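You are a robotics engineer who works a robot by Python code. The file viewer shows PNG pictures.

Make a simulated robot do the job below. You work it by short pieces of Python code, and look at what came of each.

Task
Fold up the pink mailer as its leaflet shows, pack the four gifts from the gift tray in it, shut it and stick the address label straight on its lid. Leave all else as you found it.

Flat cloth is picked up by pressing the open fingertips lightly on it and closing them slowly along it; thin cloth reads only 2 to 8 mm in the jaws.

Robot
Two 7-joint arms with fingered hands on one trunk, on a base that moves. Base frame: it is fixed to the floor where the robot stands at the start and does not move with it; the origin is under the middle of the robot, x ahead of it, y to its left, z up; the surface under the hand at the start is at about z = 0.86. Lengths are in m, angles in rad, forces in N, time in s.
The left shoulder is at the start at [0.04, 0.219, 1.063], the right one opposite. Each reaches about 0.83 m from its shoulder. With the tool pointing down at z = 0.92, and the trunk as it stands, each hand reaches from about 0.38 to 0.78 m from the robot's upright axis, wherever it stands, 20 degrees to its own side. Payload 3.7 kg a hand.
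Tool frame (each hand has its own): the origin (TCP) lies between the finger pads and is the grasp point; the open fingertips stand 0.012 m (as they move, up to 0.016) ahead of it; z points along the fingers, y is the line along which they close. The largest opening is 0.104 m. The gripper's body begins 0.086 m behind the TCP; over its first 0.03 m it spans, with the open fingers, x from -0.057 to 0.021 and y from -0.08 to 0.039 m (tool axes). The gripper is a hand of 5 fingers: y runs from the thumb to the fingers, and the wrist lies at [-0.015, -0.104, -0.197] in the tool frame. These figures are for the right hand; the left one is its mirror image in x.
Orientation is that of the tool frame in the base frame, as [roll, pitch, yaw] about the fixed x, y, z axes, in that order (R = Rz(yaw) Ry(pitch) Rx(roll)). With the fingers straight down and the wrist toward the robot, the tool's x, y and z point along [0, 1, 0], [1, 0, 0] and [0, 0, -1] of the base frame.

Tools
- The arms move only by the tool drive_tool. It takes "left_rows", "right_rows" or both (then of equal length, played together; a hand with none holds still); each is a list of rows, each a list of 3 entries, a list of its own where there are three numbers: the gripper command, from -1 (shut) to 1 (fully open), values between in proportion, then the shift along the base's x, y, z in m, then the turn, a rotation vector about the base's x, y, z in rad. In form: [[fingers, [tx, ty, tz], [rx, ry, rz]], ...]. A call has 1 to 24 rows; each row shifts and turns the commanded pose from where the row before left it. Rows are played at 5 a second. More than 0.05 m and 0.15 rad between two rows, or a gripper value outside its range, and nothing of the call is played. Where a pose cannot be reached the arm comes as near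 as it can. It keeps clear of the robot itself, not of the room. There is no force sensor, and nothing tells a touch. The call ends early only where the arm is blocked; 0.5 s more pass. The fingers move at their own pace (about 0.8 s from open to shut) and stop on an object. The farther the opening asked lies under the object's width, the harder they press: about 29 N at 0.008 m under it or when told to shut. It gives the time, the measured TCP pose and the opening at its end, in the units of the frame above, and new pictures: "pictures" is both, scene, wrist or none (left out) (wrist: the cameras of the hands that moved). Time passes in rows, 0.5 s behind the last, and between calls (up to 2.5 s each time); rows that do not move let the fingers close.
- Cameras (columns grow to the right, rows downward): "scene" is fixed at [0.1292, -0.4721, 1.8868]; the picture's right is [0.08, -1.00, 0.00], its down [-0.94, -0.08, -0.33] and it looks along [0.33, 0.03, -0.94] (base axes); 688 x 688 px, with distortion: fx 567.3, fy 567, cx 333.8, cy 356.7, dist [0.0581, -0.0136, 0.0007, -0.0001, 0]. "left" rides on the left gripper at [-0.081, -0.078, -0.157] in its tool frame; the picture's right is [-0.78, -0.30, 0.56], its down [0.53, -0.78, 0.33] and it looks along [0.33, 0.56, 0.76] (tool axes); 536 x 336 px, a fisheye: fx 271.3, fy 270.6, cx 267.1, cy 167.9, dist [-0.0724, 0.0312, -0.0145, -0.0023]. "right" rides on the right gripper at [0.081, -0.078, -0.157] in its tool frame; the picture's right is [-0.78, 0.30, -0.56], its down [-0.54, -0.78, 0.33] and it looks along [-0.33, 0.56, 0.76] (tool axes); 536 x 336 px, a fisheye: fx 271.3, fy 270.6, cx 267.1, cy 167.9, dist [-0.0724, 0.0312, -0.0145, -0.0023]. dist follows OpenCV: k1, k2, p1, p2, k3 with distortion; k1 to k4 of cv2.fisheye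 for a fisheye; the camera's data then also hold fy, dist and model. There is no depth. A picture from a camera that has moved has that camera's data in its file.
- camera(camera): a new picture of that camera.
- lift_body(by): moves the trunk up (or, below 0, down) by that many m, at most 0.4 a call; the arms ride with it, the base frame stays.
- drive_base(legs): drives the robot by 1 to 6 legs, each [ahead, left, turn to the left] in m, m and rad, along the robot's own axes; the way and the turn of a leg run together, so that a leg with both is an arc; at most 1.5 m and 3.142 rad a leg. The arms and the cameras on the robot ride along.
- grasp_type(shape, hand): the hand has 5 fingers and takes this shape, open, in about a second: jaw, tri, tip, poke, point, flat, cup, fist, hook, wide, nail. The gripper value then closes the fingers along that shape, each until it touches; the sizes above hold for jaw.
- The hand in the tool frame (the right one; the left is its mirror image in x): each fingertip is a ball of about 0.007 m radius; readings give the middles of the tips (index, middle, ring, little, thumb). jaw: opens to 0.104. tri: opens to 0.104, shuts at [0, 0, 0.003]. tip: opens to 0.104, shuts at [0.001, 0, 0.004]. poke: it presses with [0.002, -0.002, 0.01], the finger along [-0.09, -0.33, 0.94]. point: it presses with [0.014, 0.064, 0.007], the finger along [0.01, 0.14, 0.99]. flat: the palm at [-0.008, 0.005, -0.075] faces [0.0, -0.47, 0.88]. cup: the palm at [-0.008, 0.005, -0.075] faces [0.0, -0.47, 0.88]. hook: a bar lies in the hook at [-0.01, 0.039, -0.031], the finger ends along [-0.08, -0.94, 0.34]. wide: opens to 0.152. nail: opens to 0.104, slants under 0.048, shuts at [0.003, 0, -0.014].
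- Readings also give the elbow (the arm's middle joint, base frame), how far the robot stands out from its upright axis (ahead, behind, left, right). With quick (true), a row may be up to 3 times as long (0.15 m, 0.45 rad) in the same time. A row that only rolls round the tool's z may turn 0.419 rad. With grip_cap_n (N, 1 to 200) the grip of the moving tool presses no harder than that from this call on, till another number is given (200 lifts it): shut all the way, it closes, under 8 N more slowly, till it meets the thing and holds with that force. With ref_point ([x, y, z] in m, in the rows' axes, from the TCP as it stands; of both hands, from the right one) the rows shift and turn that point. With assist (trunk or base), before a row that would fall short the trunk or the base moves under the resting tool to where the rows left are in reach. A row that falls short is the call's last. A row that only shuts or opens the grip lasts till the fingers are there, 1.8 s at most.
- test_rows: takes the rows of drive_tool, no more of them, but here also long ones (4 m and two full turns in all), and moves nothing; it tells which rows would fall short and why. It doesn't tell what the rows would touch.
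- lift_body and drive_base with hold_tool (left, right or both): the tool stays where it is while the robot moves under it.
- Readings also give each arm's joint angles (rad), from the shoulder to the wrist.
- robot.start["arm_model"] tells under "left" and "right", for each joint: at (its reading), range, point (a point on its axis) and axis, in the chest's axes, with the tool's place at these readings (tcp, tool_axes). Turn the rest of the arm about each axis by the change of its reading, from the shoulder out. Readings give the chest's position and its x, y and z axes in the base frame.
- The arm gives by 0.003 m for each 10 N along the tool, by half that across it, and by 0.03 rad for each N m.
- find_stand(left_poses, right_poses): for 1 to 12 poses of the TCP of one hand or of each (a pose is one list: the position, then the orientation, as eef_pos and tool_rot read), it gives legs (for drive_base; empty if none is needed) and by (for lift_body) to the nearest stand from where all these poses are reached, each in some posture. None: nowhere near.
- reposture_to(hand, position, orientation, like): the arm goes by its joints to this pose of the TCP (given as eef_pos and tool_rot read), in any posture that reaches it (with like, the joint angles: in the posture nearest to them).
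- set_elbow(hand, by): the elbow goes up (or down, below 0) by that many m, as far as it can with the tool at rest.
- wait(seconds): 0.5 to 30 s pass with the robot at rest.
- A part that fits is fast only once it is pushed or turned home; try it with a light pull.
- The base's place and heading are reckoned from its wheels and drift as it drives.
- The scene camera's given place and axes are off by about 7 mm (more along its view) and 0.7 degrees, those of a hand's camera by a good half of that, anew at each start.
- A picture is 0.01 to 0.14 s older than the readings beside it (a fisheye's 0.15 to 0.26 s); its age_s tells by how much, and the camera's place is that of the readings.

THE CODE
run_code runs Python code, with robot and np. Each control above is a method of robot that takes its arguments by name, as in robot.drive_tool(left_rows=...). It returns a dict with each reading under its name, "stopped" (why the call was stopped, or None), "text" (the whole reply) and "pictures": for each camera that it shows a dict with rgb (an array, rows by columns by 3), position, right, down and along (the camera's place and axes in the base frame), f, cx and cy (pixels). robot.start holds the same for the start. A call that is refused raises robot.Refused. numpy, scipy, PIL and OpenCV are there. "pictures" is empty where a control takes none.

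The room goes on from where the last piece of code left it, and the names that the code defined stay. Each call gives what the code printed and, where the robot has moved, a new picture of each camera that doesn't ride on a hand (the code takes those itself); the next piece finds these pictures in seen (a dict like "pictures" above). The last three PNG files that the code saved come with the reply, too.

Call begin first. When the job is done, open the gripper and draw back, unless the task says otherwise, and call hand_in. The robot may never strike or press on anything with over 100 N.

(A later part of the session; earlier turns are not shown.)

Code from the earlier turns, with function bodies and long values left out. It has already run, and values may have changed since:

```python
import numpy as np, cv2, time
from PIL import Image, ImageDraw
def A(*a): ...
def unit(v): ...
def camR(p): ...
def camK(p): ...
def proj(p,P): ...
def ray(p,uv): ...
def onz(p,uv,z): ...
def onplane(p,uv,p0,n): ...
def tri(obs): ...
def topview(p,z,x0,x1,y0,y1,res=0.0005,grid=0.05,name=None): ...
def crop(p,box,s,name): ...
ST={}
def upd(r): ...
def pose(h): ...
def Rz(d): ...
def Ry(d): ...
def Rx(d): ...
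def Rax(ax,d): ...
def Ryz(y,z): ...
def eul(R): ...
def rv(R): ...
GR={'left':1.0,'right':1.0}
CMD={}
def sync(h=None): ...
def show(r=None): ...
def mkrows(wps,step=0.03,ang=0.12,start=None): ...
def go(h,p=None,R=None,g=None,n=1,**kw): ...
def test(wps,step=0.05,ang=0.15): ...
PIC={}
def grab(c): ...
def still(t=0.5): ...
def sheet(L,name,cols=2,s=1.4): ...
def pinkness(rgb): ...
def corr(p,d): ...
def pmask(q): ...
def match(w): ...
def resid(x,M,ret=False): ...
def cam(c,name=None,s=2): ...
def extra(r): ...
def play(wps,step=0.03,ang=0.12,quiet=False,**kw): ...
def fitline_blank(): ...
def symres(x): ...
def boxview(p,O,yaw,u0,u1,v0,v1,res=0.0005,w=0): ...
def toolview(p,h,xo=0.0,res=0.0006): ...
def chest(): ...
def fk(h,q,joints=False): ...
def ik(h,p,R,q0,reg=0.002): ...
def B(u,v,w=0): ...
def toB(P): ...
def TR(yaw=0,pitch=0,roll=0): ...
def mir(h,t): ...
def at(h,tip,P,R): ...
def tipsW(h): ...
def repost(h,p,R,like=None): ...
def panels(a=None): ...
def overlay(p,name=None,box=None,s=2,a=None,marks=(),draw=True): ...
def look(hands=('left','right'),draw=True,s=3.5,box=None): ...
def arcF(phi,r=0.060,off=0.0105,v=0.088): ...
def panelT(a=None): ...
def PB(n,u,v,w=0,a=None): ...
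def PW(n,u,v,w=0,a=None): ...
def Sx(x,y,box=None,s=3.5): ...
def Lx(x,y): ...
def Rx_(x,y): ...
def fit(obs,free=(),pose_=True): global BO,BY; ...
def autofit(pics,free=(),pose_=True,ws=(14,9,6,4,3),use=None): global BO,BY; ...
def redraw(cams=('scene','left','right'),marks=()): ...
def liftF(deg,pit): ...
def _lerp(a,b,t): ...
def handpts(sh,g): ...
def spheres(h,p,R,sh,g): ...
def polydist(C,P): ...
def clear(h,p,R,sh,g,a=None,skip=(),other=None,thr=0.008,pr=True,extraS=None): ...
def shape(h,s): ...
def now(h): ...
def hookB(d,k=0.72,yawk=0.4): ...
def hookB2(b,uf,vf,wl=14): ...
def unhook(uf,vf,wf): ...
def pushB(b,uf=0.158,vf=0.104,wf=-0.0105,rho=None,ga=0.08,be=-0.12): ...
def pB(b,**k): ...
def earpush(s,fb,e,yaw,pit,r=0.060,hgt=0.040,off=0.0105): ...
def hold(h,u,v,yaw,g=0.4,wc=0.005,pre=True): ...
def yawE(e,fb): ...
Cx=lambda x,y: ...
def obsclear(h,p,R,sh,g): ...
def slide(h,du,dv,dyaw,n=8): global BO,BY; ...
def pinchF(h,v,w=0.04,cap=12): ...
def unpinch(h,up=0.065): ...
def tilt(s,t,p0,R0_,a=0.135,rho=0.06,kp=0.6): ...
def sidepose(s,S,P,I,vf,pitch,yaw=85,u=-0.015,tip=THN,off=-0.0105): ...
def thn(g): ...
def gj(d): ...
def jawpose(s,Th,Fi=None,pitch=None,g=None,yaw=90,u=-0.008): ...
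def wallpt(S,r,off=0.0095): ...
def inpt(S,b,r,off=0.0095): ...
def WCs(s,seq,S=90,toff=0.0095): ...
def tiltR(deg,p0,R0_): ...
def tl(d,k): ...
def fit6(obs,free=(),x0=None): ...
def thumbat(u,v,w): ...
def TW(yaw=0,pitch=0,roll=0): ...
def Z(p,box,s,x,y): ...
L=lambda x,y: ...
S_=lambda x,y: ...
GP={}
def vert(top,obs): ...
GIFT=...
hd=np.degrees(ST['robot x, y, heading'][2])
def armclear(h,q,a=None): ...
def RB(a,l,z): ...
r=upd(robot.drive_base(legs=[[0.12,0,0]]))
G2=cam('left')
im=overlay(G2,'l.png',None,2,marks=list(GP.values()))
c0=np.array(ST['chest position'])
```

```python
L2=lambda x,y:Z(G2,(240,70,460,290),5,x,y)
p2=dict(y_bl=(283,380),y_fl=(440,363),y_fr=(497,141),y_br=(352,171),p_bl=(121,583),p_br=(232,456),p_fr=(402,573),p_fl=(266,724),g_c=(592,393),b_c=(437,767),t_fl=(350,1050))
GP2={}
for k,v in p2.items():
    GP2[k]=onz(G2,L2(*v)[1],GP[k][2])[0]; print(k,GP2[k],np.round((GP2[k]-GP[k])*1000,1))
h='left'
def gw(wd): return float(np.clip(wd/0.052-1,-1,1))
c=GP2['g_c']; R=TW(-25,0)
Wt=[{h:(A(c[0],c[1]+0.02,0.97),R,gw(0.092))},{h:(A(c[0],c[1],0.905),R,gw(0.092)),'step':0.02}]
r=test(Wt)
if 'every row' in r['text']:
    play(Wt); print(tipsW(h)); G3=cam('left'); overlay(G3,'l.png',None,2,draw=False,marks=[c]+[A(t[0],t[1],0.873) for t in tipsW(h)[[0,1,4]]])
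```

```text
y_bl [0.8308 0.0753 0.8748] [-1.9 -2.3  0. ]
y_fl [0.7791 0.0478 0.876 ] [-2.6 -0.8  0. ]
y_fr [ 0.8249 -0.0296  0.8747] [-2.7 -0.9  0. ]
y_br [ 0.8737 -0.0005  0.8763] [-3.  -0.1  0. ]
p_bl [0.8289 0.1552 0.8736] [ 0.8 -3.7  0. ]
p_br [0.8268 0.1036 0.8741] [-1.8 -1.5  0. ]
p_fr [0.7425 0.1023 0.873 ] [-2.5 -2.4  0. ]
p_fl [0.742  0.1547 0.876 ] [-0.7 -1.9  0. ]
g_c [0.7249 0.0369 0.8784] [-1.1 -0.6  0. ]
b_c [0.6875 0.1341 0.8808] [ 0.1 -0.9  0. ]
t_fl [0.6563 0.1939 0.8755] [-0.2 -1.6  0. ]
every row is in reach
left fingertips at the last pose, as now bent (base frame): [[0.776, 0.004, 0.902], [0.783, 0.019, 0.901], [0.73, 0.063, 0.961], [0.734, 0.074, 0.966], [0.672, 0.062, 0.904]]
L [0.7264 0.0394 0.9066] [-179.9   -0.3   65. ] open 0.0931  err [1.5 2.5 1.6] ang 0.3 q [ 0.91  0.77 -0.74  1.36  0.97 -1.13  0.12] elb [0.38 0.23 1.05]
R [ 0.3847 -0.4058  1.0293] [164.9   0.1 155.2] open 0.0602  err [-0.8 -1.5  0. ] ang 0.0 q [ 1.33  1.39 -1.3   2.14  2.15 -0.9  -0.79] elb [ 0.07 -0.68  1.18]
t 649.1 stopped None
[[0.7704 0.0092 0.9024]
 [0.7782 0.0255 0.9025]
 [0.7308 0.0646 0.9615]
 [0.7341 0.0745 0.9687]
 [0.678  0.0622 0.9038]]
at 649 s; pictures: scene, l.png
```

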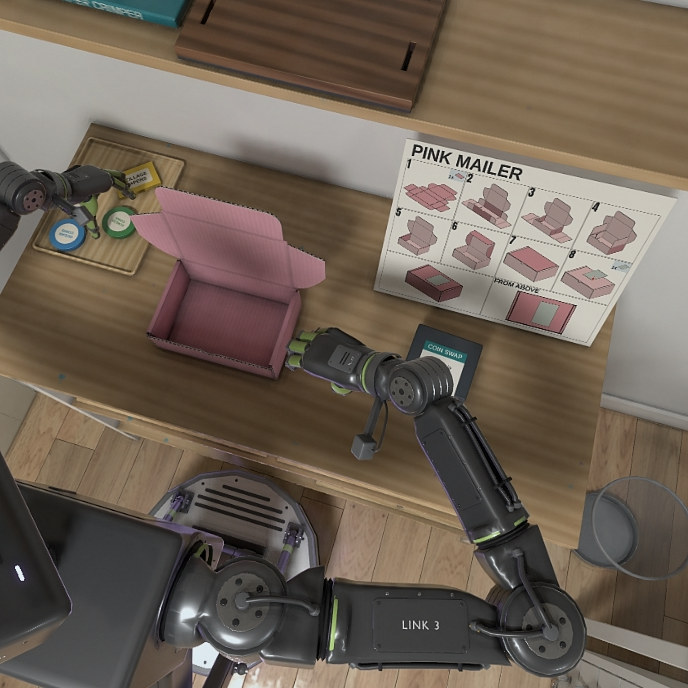

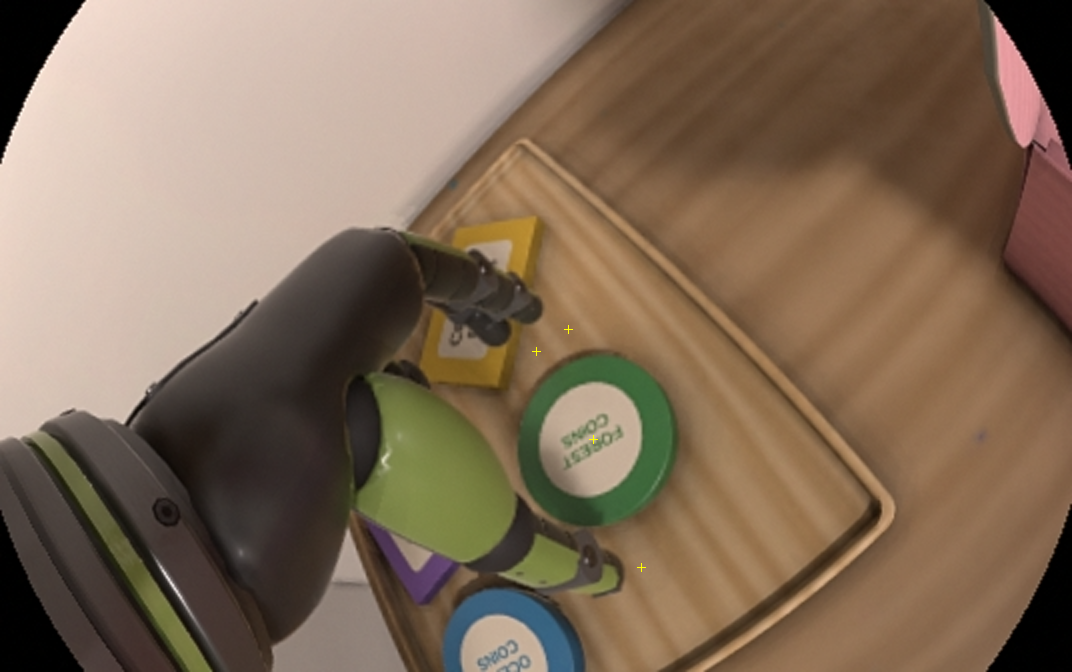

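```python
print(tri([L2(592,393),(G3,A(590,439)/2-0.25),L(672,431)]))
print(tri([L2(440,363),(G3,A(500,375)/2-0.25)]), tri([L2(497,141),(G3,A(540,214)/2-0.25)]))
for z in(0.885,0.880,0.877,0.875):
    go(h,A(c[0]-0.001,c[1]-0.001,z),step=0.008,quiet=True); e=(pose(h)[0]-CMD[h][0])*1000; print(z,np.round(e,1),np.round(tipsW(h)[[0,1,4],2],4))
    if e[2]>3.0: break
go(h,g=gw(0.055),n=5,grip_cap_n=12); still(0.5); print(tipsW(h)[[0,1,4]],ST['left_opening'])
overlay(cam('left'),'l.png',None,2,draw=False);
```

```text
(array([0.7253, 0.0372, 0.8783]), [0.3908874554432839, 0.9778397737823578, 0.3683106964613262])
(array([0.7895, 0.0454, 0.8683]), [0.9477874836934344, 1.4743248585026163]) (array([ 0.8241, -0.029 ,  0.8757]), [0.16900534579075382, 0.2711074585827604])
0.885 [ 1.2  0.7 -0.2] [0.8806 0.8807 0.882 ]
0.88 [ 1.6  0.8 -0.6] [0.8752 0.8753 0.8766]
0.877 [ 1.9  0.  -0.7] [0.8721 0.8722 0.8735]
0.875 [ 2.1 -0.2  0.9] [0.8719 0.8719 0.873 ]
L [0.7262 0.0351 0.8765] [-179.9   -0.1   65. ] open 0.063  err [ 2.3 -0.8  1.5] ang 0.2 q [ 0.86  0.75 -0.75  1.34  0.94 -1.07  0.11] elb [0.38 0.23 1.05]
R [ 0.3847 -0.406   1.0292] [164.8   0.1 155.2] open 0.0602  err [-0.8 -1.7 -0.1] ang 0.1 q [ 1.33  1.38 -1.3   2.14  2.15 -0.9  -0.79] elb [ 0.07 -0.68  1.18]
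t 653.5 stopped None
[[0.7597 0.0091 0.8719]
 [0.7662 0.0269 0.8732]
 [0.6915 0.0511 0.8734]] 0.0636
at 654 s; pictures: scene, l.png
```

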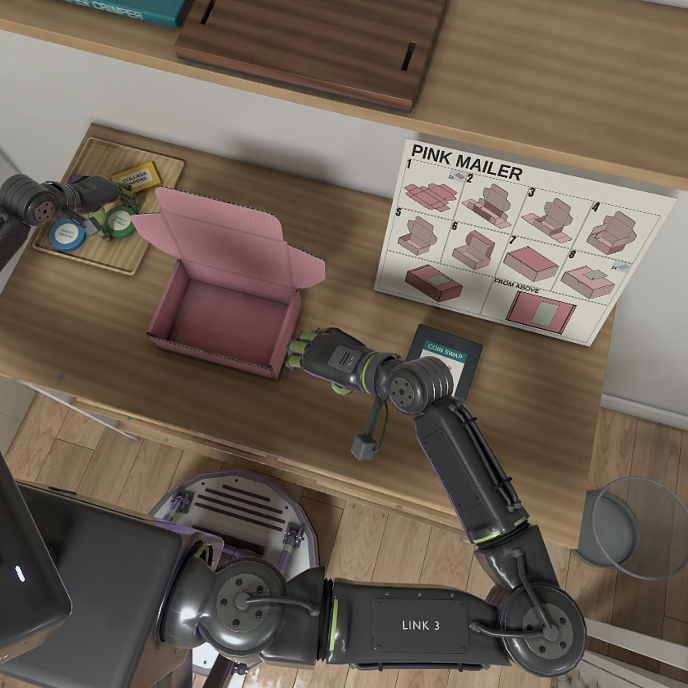

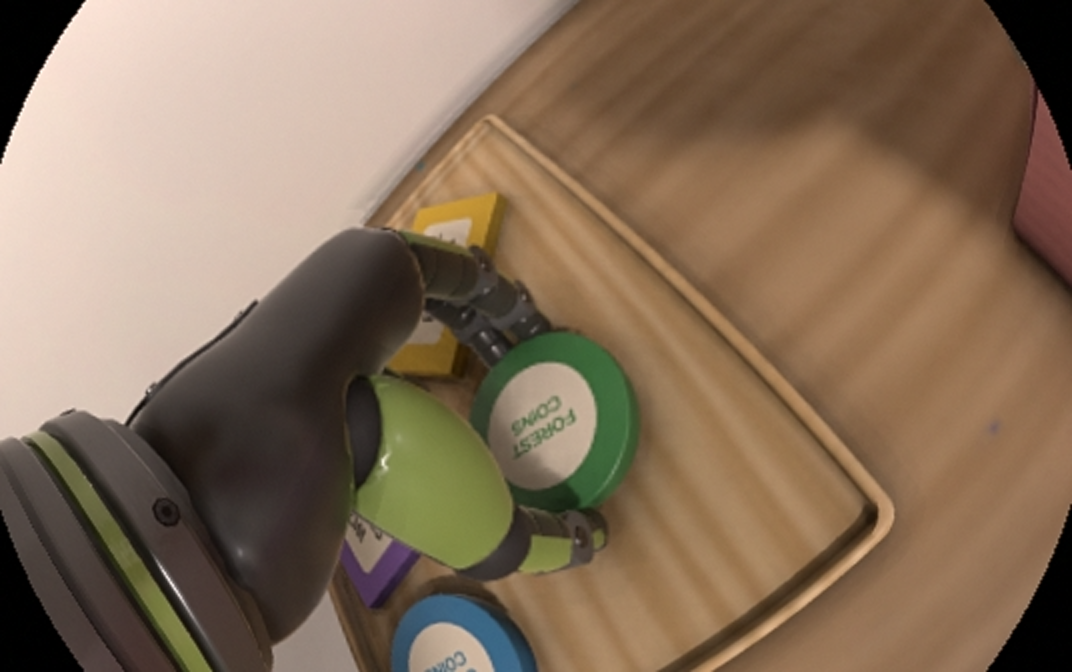

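```python
p,R=CMD[h]
go(h,p+A(0,0,0.02),step=0.005,quiet=True); go(h,p+A(-0.01,0.02,0.11),step=0.02,quiet=True); print(ST['left_opening'])
overlay(cam('left'),'l.png',None,2,draw=False)
def carry(u,v,yaw,g):
    Rb=TR(yaw,0)
    return [{h:(A(0.64,0.10,0.99),TW(-35,0),g)},{h:(B(-0.01,0.24,0.13),TR(-35,0),g)},{h:(B(-0.02,0.14,0.13),TR((yaw-35)/2,0),g)},{h:(B(u-0.005,v,0.115),Rb,g)}]
def chk(W,sh='tri',h='left',g=0.5):
    rows,poses=mkrows(W,0.03,0.15); q=ST[h+'_joint angles']; worst=[]; oh='right' if h=='left' else 'left'
    for p_,R_,g_ in poses[h]:
        q,e,ea,elb=ik(h,p_,R_,q); o=[x for x in clear(h,p_,R_,sh,g,thr=0.04,pr=False,other=now(oh)) if x[2] not in('floor','table')]
        worst.append((o[0] if o else (40,'',''),armclear(h,q)[0],round(e,3),round(elb[2],2)))
    print('hand',min(w[0] for w in worst),'arm',min(w[1] for w in worst),'err',max(w[2] for w in worst),'elbow z',min(w[3] for w in worst))
Wc=carry(-0.003,0.04,-25,GR[h]); Wd=[{h:(B(-0.003,0.04,0.02),TR(-25,0),GR[h]),'step':0.015}]
chk(Wc+Wd); r=test(Wc+Wd)
```

```text
0.0642
hand (17.0, 'm2', 'B') arm 84 err 0.0 elbow z 1.0
every row is in reach
left fingertips at the last pose, as now bent (base frame): [[0.554, -0.205, 0.877], [0.564, -0.192, 0.878], [0.538, -0.153, 0.946], [0.544, -0.142, 0.951], [0.496, -0.153, 0.878]]
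at 657 s; pictures: scene, l.png
```

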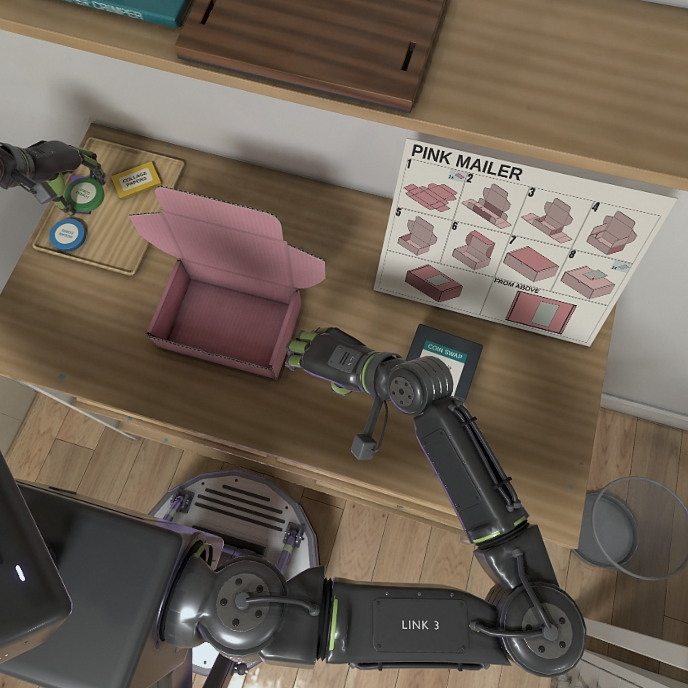

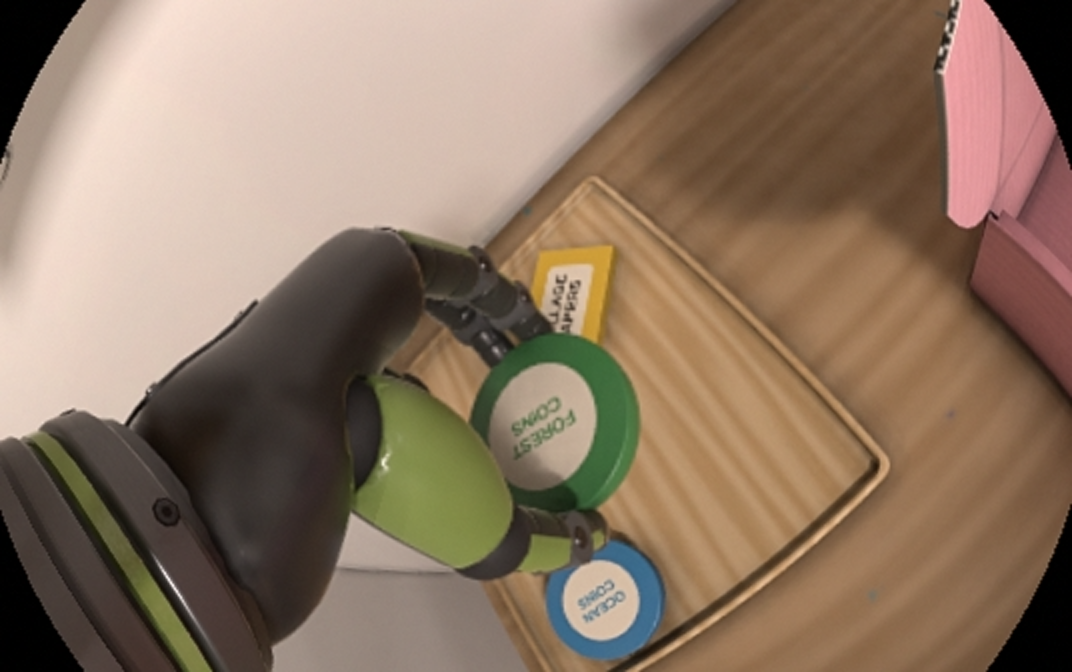

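```python
play(Wc,step=0.025,quiet=True); play(Wd,quiet=True)
def setdown(u,v,ws,thr=2.5):
    for w in ws:
        go(h,B(u,v,w),step=0.005,quiet=True); e=(pose(h)[0]-CMD[h][0])*1000; print(w,np.round(toB(pose(h)[0]),4),np.round(e,1))
        if e[2]>thr: break
setdown(-0.003,0.04,(0.016,0.014,0.013))
go(h,g=gw(0.080),n=5,quiet=True)
p,R=CMD[h]; go(h,p+A(0,0,0.02),step=0.007,quiet=True); go(h,p+A(0,0,0.10),step=0.02)
look(draw=False)
```

```text
0.016 [-0.0022  0.039   0.015 ] [ 0.6 -1.1 -1. ]
0.014 [-0.0021  0.0381  0.0144] [ 0.5 -2.   0.4]
0.013 [-0.0019  0.0386  0.0141] [ 0.8 -1.6  1.1]
L [ 0.5265 -0.1752  0.9752] [180.    0.   53.6] open 0.0824  err [1.  0.6 1.4] ang 0.1 q [ 0.97  0.54 -0.93  2.08  0.75 -1.59  0.74] elb [0.41 0.16 1.04]
R [ 0.3844 -0.4059  1.0292] [164.8   0.1 155.2] open 0.0602  err [-1.1 -1.6 -0.1] ang 0.1 q [ 1.33  1.38 -1.3   2.14  2.15 -0.9  -0.79] elb [ 0.07 -0.68  1.18]
t 669.3 stopped None
at 669 s; pictures: scene, s.png, l.png, r.png
```

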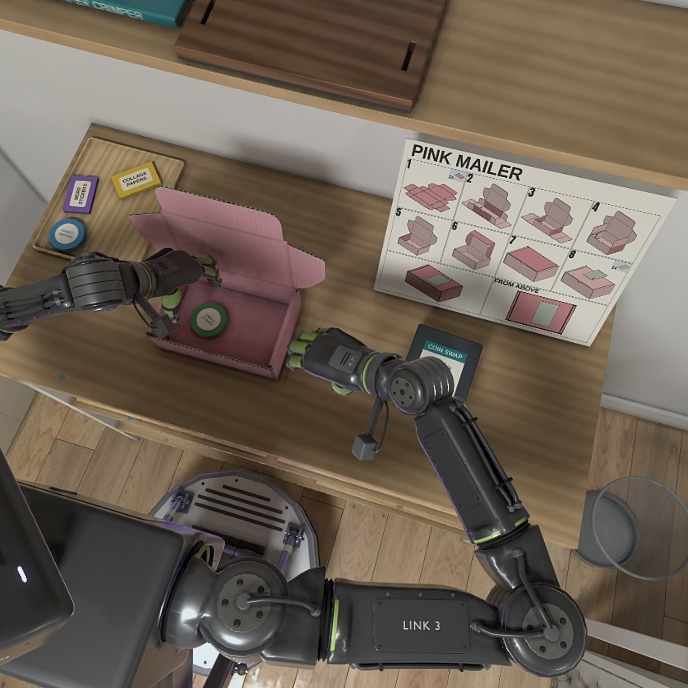

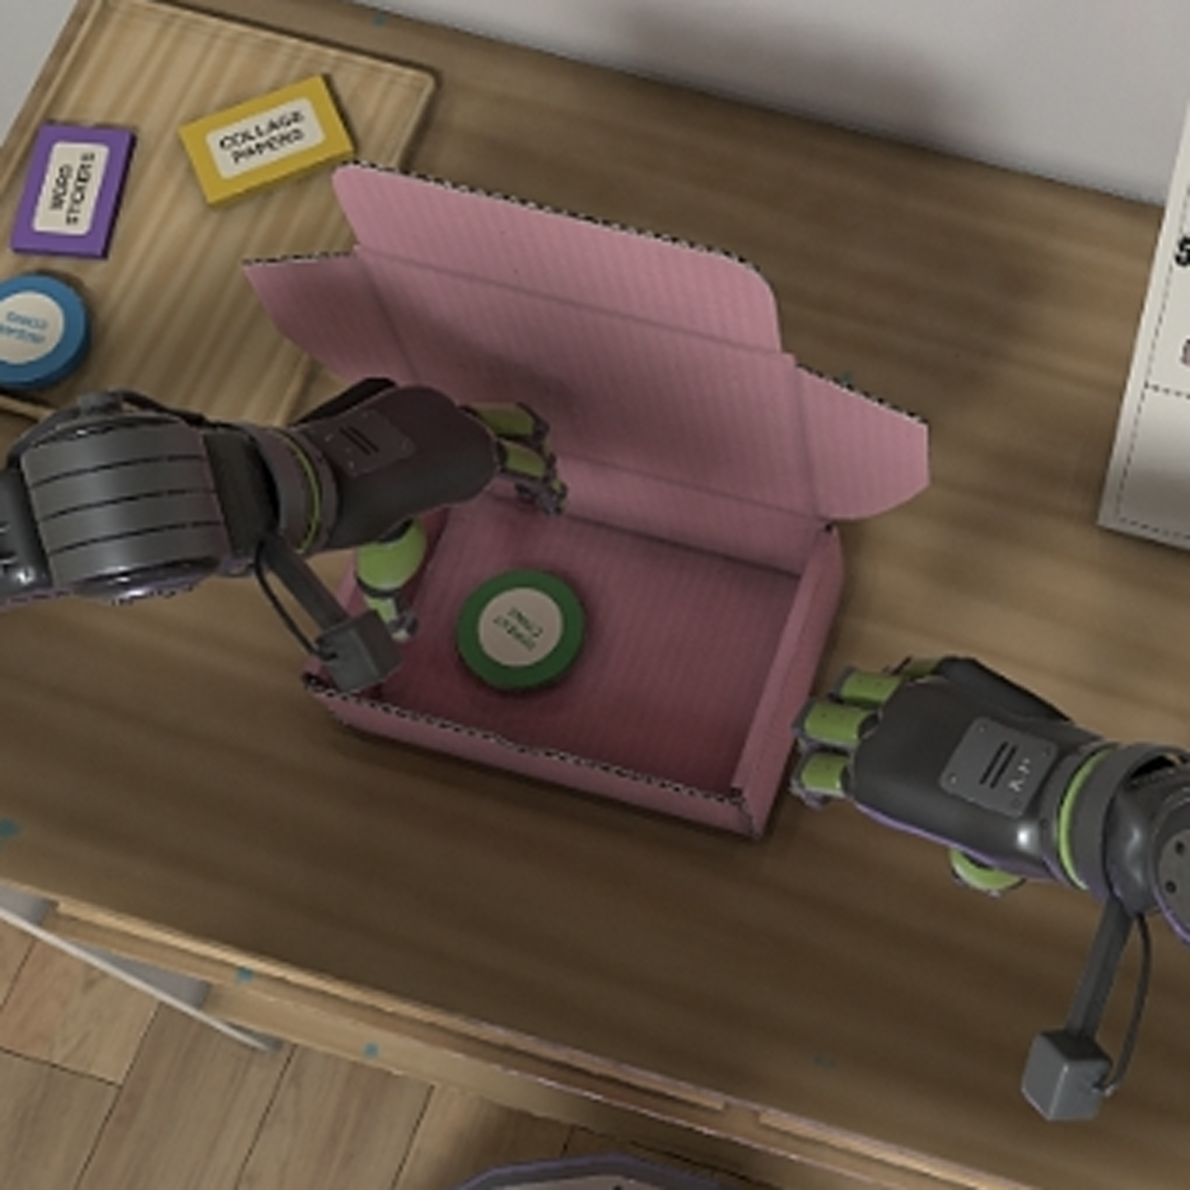

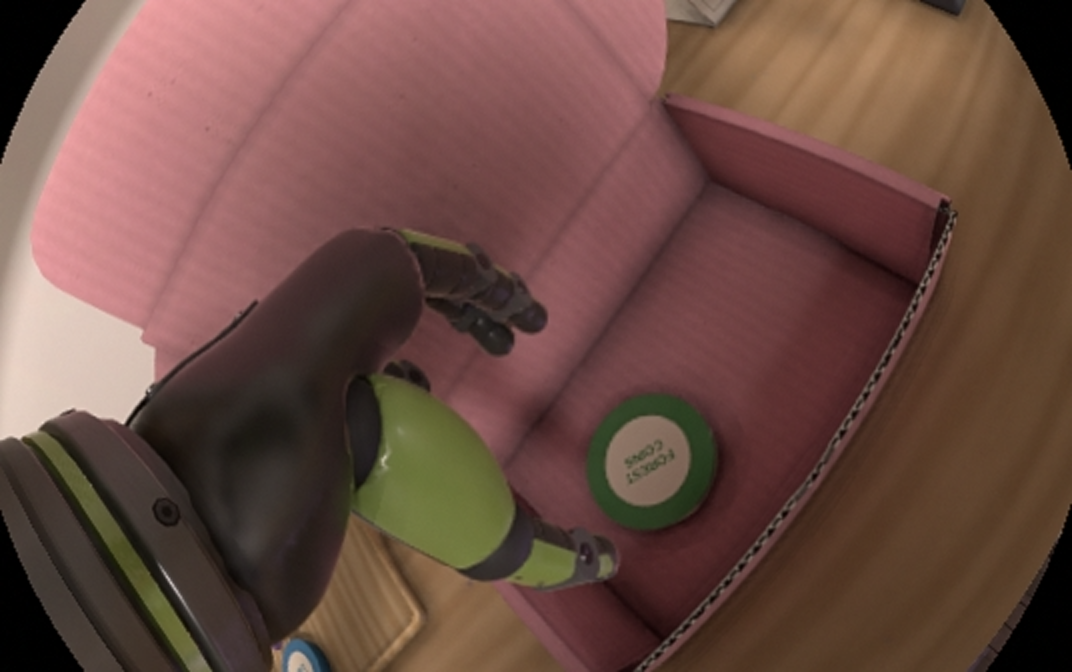

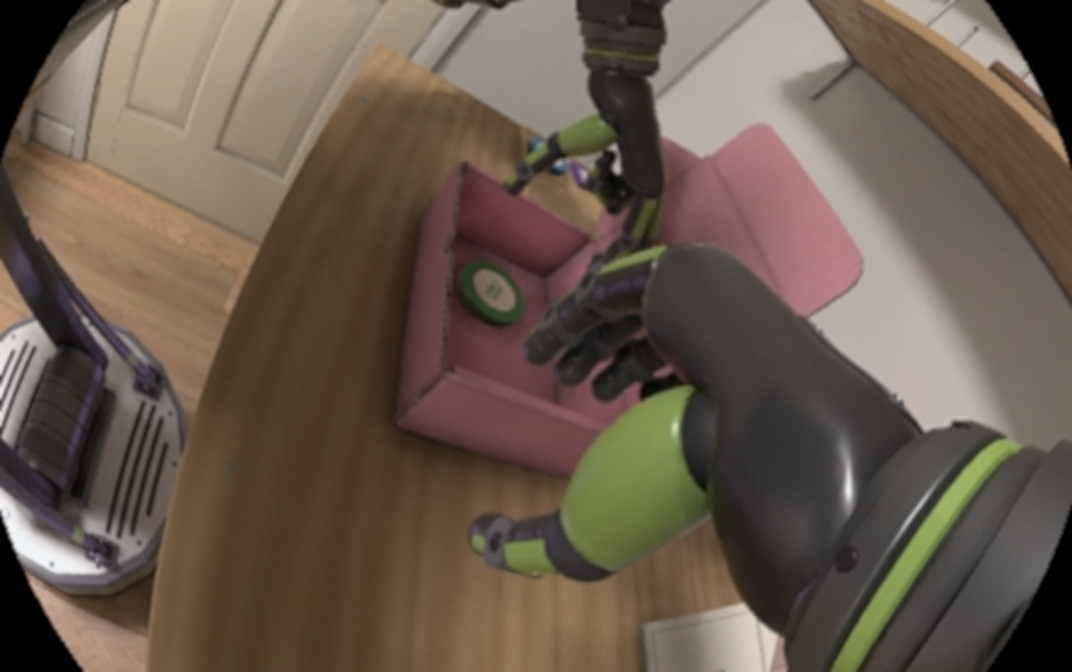

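```python
Y=np.mean([GP2['y_'+k] for k in('bl','br','fr','fl')],0); print(Y)
g=gw(0.080); R=TW(29,0)
def back(g): return [{h:(B(-0.02,0.14,0.13),TR(-30,0),g)},{h:(B(-0.01,0.25,0.13),TR(-30,0),g)},{h:(A(0.66,0.11,0.98),TW(-25,0),g)}]
Wt=back(g)+[{h:(A(0.77,0.07,0.95),TW(5,0),g)},{h:(A(Y[0]-0.001,Y[1],0.905),R,g),'step':0.015}]
Wd=[{h:(A(Y[0]-0.001,Y[1],0.875),R,g)}]
chk(Wt+Wd); r=test(Wt+Wd)
if 'every row' in r['text']:
    play(Wt); print(tipsW(h)[[0,1,4]]); G3=cam('left'); overlay(G3,'l.png',None,2,draw=False,marks=[GP2['y_'+k] for k in('bl','br','fr','fl')]+[A(t[0],t[1],0.873) for t in tipsW(h)[[0,1,4]]])
```

```text
[0.8271 0.0232 0.8755]
hand (28.2, 'm2', 'LID') arm 23 err 0.0 elbow z 1.05
every row is in reach
left fingertips at the last pose, as now bent (base frame): [[0.873, 0.038, 0.872], [0.865, 0.055, 0.872], [0.809, 0.042, 0.932], [0.802, 0.052, 0.938], [0.785, 0.0, 0.873]]
L [0.828  0.0246 0.9067] [179.7   0.1 118.8] open 0.0824  err [1.9 1.4 1.7] ang 0.3 q [ 1.22  0.3  -0.84  0.64  0.36 -1.24  0.96] elb [0.45 0.09 1.1 ]
R [ 0.3842 -0.4053  1.0294] [164.8   0.1 155.2] open 0.0602  err [-1.3 -1.   0.1] ang 0.1 q [ 1.33  1.39 -1.3   2.14  2.15 -0.9  -0.79] elb [ 0.07 -0.68  1.18]
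t 674.7 stopped None
[[0.8731 0.0393 0.9027]
 [0.8663 0.0559 0.9029]
 [0.7856 0.0017 0.9035]]
at 675 s; pictures: scene, l.png
```

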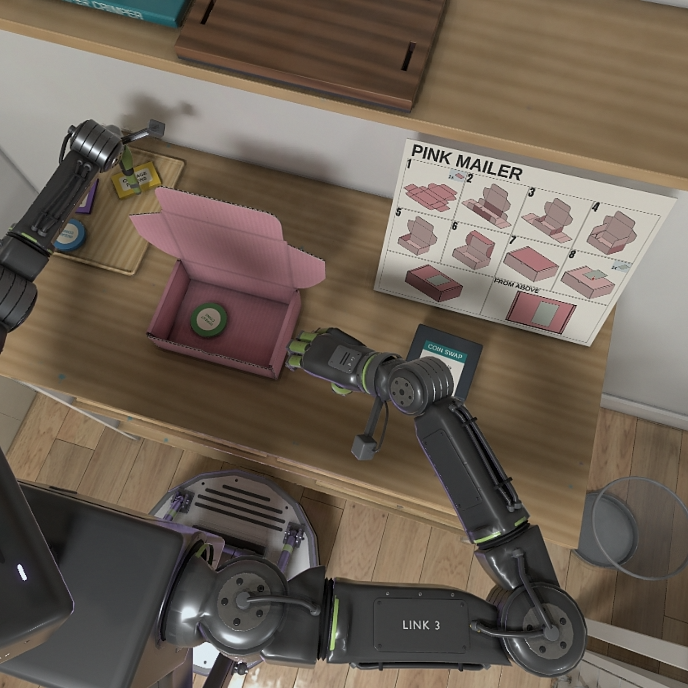

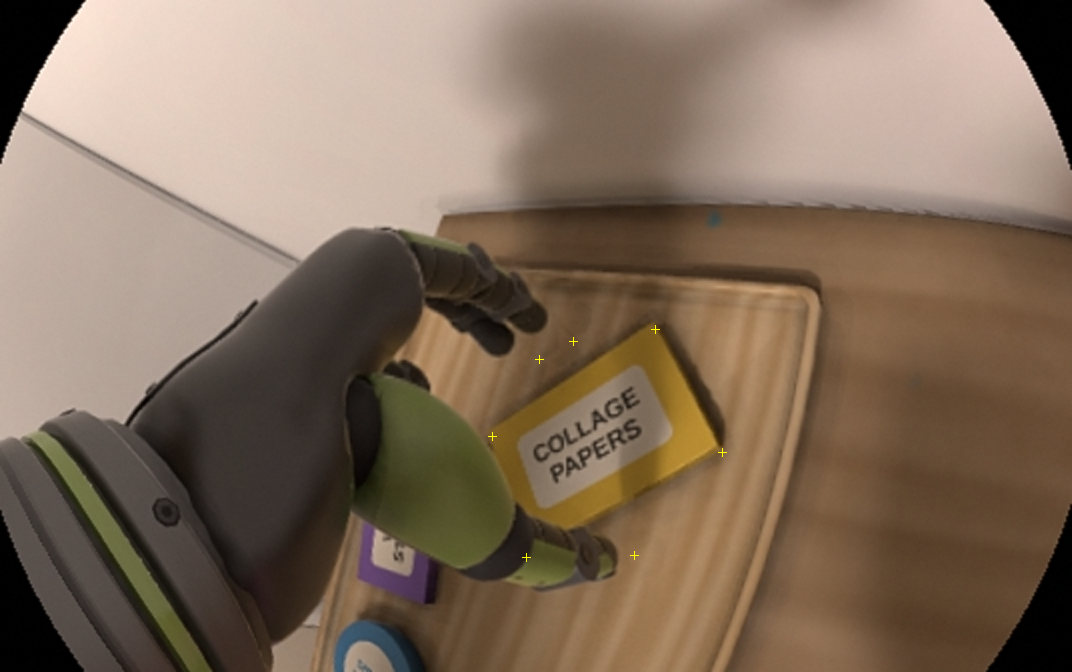

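```python
a1=tri([L2(352,171),(G3,A(654,323)/2-0.25),S_(790,248)]); a2=tri([L2(497,141),(G3,A(721,446)/2-0.25),S_(845,372)]); print(a1,a2)
d=(onz(G3,A(654,323)/2-0.25,0.874)[0]-GP2['y_br']+onz(G3,A(721,446)/2-0.25,0.874)[0]-GP2['y_fr'])/2; print(d)
c=Y+d-A(0.0015,0.001,0)
def descend(c,zs=(0.885,0.879,0.877,0.8755),thr=2.5):
    for z in zs:
        go(h,A(c[0],c[1],z),step=0.008,quiet=True); e=(pose(h)[0]-CMD[h][0])*1000; print(z,np.round(e,1),np.round(tipsW(h)[[0,1,4],2],4))
        if tipsW(h)[[0,1],2].min()<0.8724: break
descend(c)
go(h,g=gw(0.045),n=6,grip_cap_n=10); still(0.5); print(tipsW(h)[[0,1,4]],ST['left_opening'])
overlay(cam('left'),'l.png',None,2,draw=False);
```

```text
(array([ 0.8761, -0.0005,  0.8759]), [0.6862453443187811, 0.7419506139908819, 0.38059909084270366]) (array([ 0.8269, -0.0292,  0.8752]), [1.066368935543779, 0.312688379410472, 0.7939551850731036])
[ 0.0029  0.0012 -0.0015]
0.885 [-0.1 -0.2 -0.2] [0.8807 0.8809 0.8817]
0.879 [ 1.  -0.1 -1.6] [0.8734 0.8736 0.8742]
0.877 [0.8 0.9 1. ] [0.874  0.8742 0.8748]
0.8755 [ 0.9 -1.2  2.4] [0.874  0.8736 0.8746]
L [0.829  0.0223 0.8779] [179.9   0.1 118.7] open 0.0537  err [ 0.5 -1.1  2.4] ang 0.3 q [ 1.2   0.27 -0.84  0.55  0.34 -1.15  0.97] elb [0.45 0.08 1.09]
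R [ 0.3844 -0.4058  1.0293] [164.8   0.1 155.2] open 0.0602  err [-1.1 -1.5  0. ] ang 0.1 q [ 1.33  1.39 -1.3   2.14  2.15 -0.9  -0.79] elb [ 0.07 -0.68  1.18]
t 680.4 stopped None
[[0.8641 0.0314 0.8748]
 [0.8554 0.0462 0.8739]
 [0.7997 0.0058 0.8745]] 0.0538
at 681 s; pictures: scene, l.png
```

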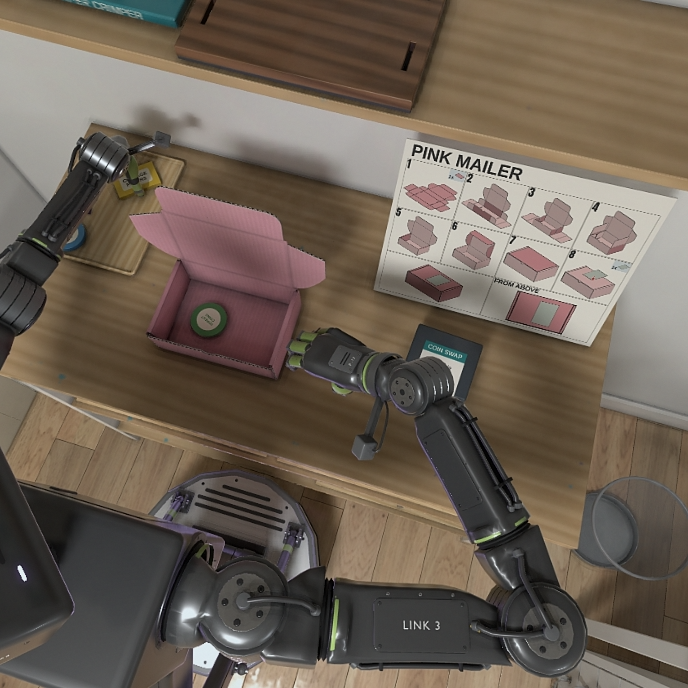

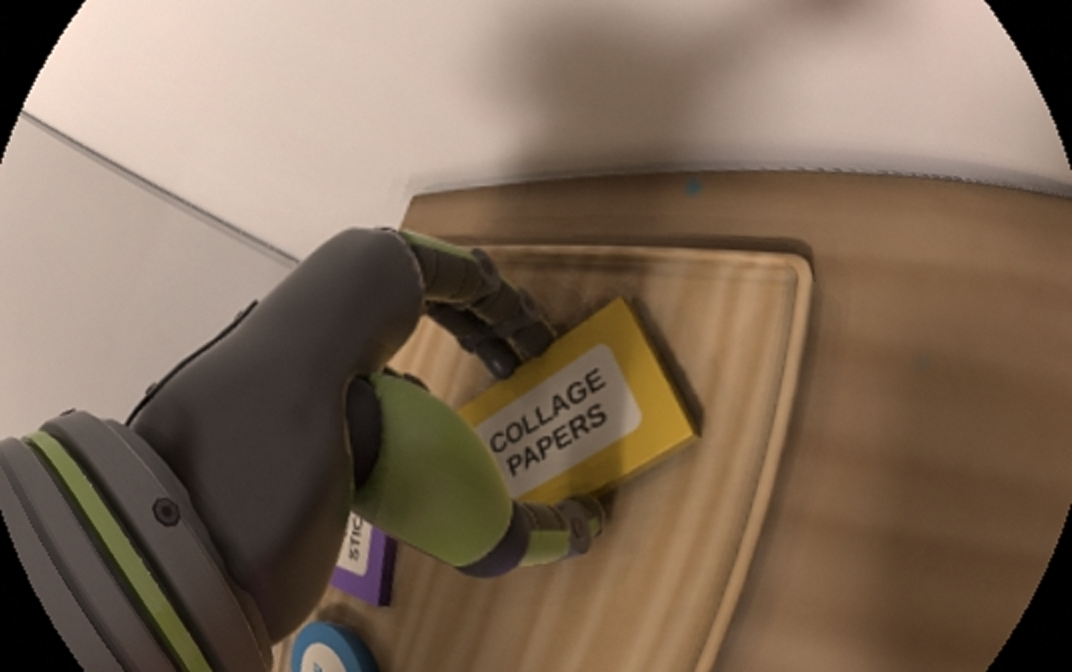

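```python
p,R=CMD[h]
go(h,p+A(0,0,0.015),step=0.004,quiet=True); print(ST['left_opening']); overlay(cam('left'),'l.png',None,2,draw=False)
g=GR[h]
Wc=[{h:(A(0.815,0.03,0.91),R,g)},{h:(A(0.77,0.07,0.95),TW(5,0),g)},{h:(A(0.66,0.11,0.98),TW(-25,0),g)}]+carry(-0.002,-0.048,-3,g)[1:]
Wd=[{h:(B(-0.002,-0.048,0.02),TR(-3,0),g),'step':0.015}]
chk(Wc+Wd,g=0.3); r=test(Wc+Wd)
```

```text
0.0536
hand (9.8, 'cam', 'otherhand') arm 41 err 0.0 elbow z 1.0
every row is in reach
left fingertips at the last pose, as now bent (base frame): [[0.542, -0.28, 0.878], [0.546, -0.263, 0.878], [0.512, -0.237, 0.947], [0.513, -0.225, 0.952], [0.478, -0.253, 0.879]]
at 682 s; pictures: scene, l.png
```

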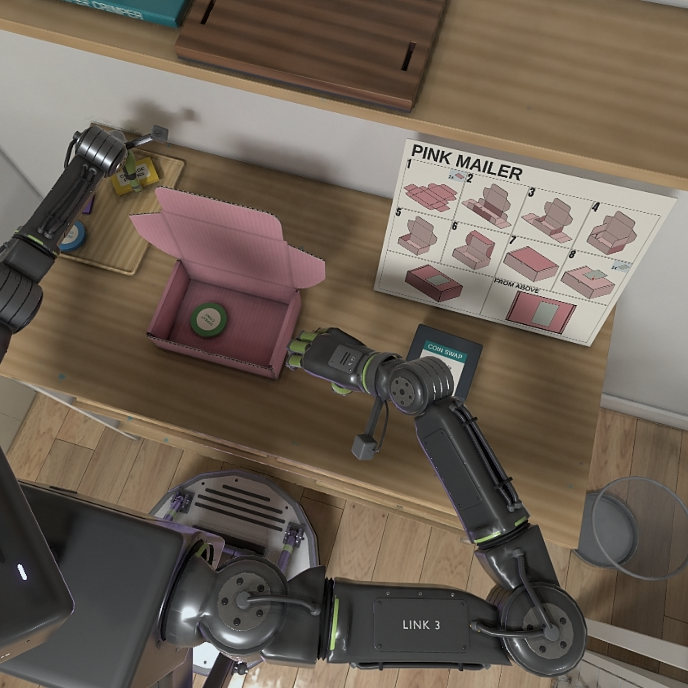

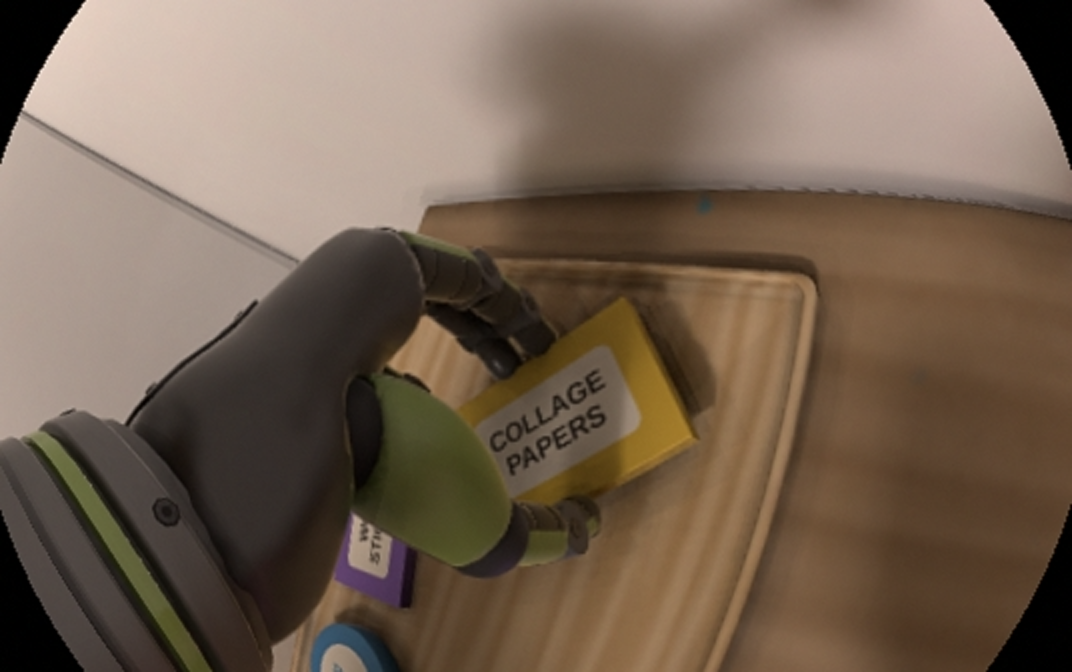

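```python
pr,Rr=A(0.34,-0.47,1.05),TW(65,15); print(obsclear('right',pr,Rr,'jaw',0.2))
go('right',pr,Rr,quiet=True)
chk(Wc+Wd,g=0.3)
play(Wc,step=0.022,quiet=True); print(ST['left_opening']); play(Wd,quiet=True)
setdown(-0.002,-0.048,(0.016,0.014,0.013))
go(h,g=gw(0.070),n=5,quiet=True)
p,R=CMD[h]; go(h,p+A(0,0,0.02),step=0.007,quiet=True); go(h,p+A(0,0,0.10),step=0.02)
look(('left',),draw=False)
```

```text
[('printer', 't3', 140), ('label', 't3', 114)]
hand (16.8, 'm1', 'B') arm 41 err 0.0 elbow z 1.0
0.0529
0.016 [-0.0018 -0.0471  0.0152] [ 0.4  0.9 -0.8]
0.014 [-0.0021 -0.0471  0.0151] [0.1 0.9 1.1]
0.013 [-0.0018 -0.0473  0.015 ] [0.3 0.7 2. ]
L [ 0.5102 -0.2618  0.9753] [179.8  -0.1  75.6] open 0.0705  err [0.9 0.5 1.5] ang 0.3 q [ 1.17  0.22 -1.21  1.9   0.6  -1.81  1.3 ] elb [0.44 0.05 1.07]
R [ 0.338  -0.4701  1.0523] [164.8   0.1 155.2] open 0.0602  err [-2.  -0.1  2.3] ang 0.2 q [ 1.32  1.61 -1.23  2.1   2.36 -1.07 -1.02] elb [-0.   -0.68  1.19]
t 699.0 stopped None
at 699 s; pictures: scene, s.png, l.png
```

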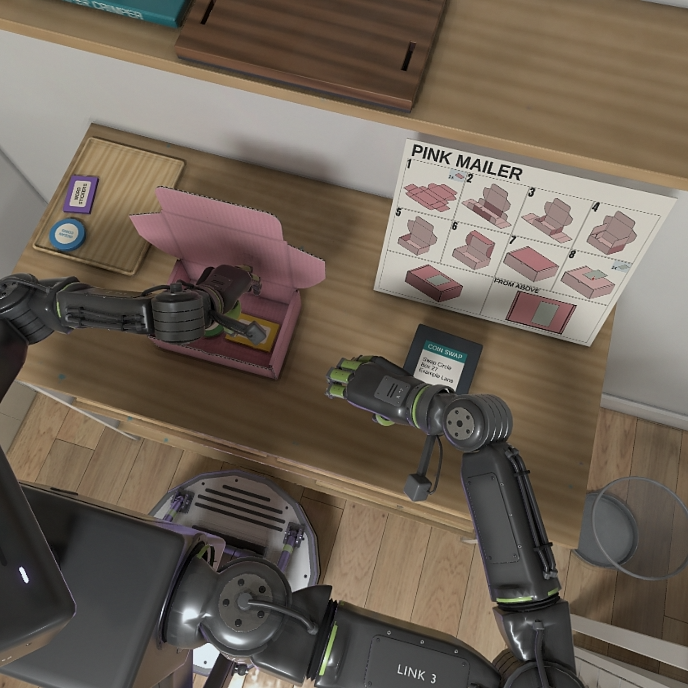

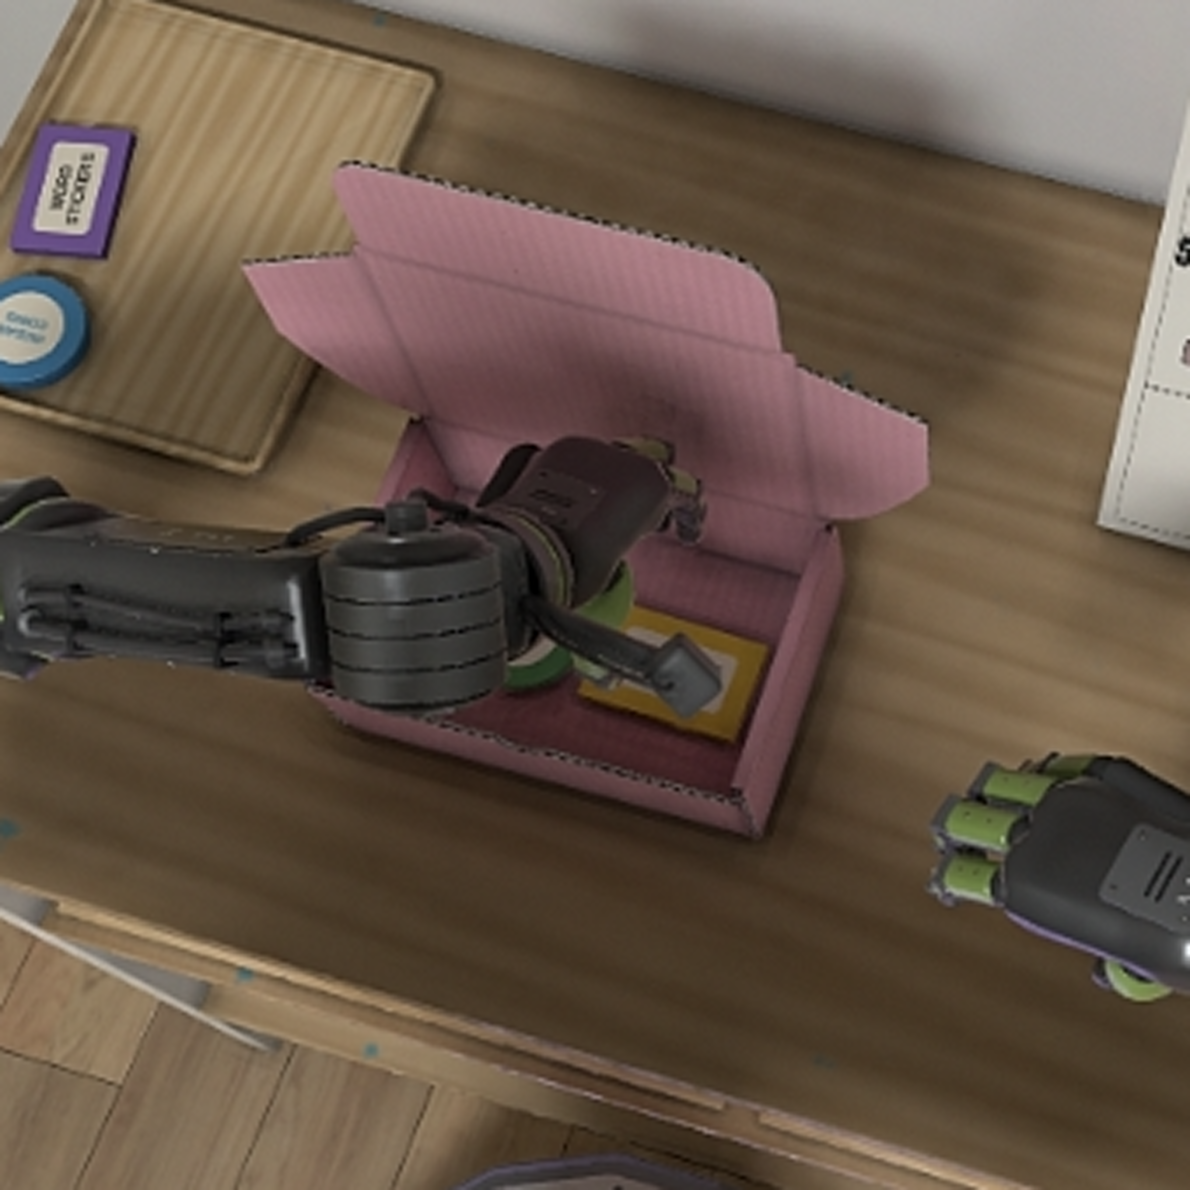

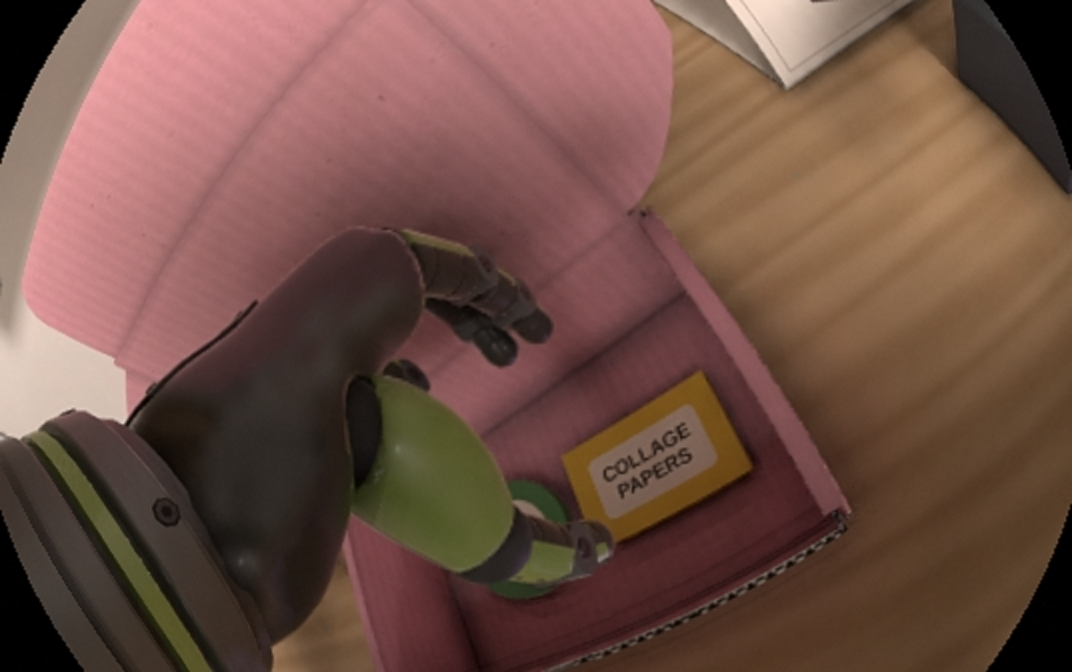

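```python
cb=GP2['b_c']; R=TW(-69,0); g=gw(0.086); off=R[:,1]*0.005
Wt=[{h:(B(-0.02,0.14,0.13),TR(-30,0),g)},{h:(B(-0.01,0.25,0.13),TR(-45,0),g)},{h:(A(0.67,0.12,0.96),R,g)},{h:(A(cb[0]-0.0015,cb[1],0.90)+off,R,g),'step':0.015}]
chk(Wt); r=test(Wt)
if 'every row' in r['text']:
    play(Wt); print(tipsW(h)[[0,1,4]]); G3=cam('left'); overlay(G3,'l.png',None,2,draw=False,marks=[cb]+[A(t[0],t[1],0.873) for t in tipsW(h)[[0,1,4]]])
    im=topview(G3,0.873,0.62,0.80,0.04,0.22,res=0.00025,grid=0.02)
    for t in tipsW(h)[[0,1,4]]: cv2.circle(im,(int((0.22-t[1])/0.00025),int((0.80-t[0])/0.00025)),30,(255,255,0),1)
    Image.fromarray(im).save('t.png')
```

```text
hand (23.7, 'm2', 'LID') arm 140 err 0.0 elbow z 1.07
every row is in reach
left fingertips at the last pose, as now bent (base frame): [[0.695, 0.088, 0.896], [0.712, 0.093, 0.896], [0.709, 0.146, 0.956], [0.719, 0.151, 0.962], [0.673, 0.17, 0.897]]
L [0.6894 0.1277 0.8995] [-179.7    0.1   20.9] open 0.0841  err [ 1.6 -1.8 -0.5] ang 0.3 q [ 1.01  0.91 -0.85  1.01  1.72 -1.29 -1.1 ] elb [0.37 0.27 1.1 ]
R [ 0.3375 -0.4701  1.0531] [164.9   0.1 155.2] open 0.0602  err [-2.5 -0.1  3.1] ang 0.2 q [ 1.31  1.62 -1.24  2.1   2.36 -1.06 -1.03] elb [ 0.   -0.68  1.2 ]
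t 704.4 stopped None
[[0.6987 0.0775 0.8947]
 [0.7143 0.0836 0.8964]
 [0.6716 0.1764 0.8966]]
at 704 s; pictures: scene, l.png, t.png
```

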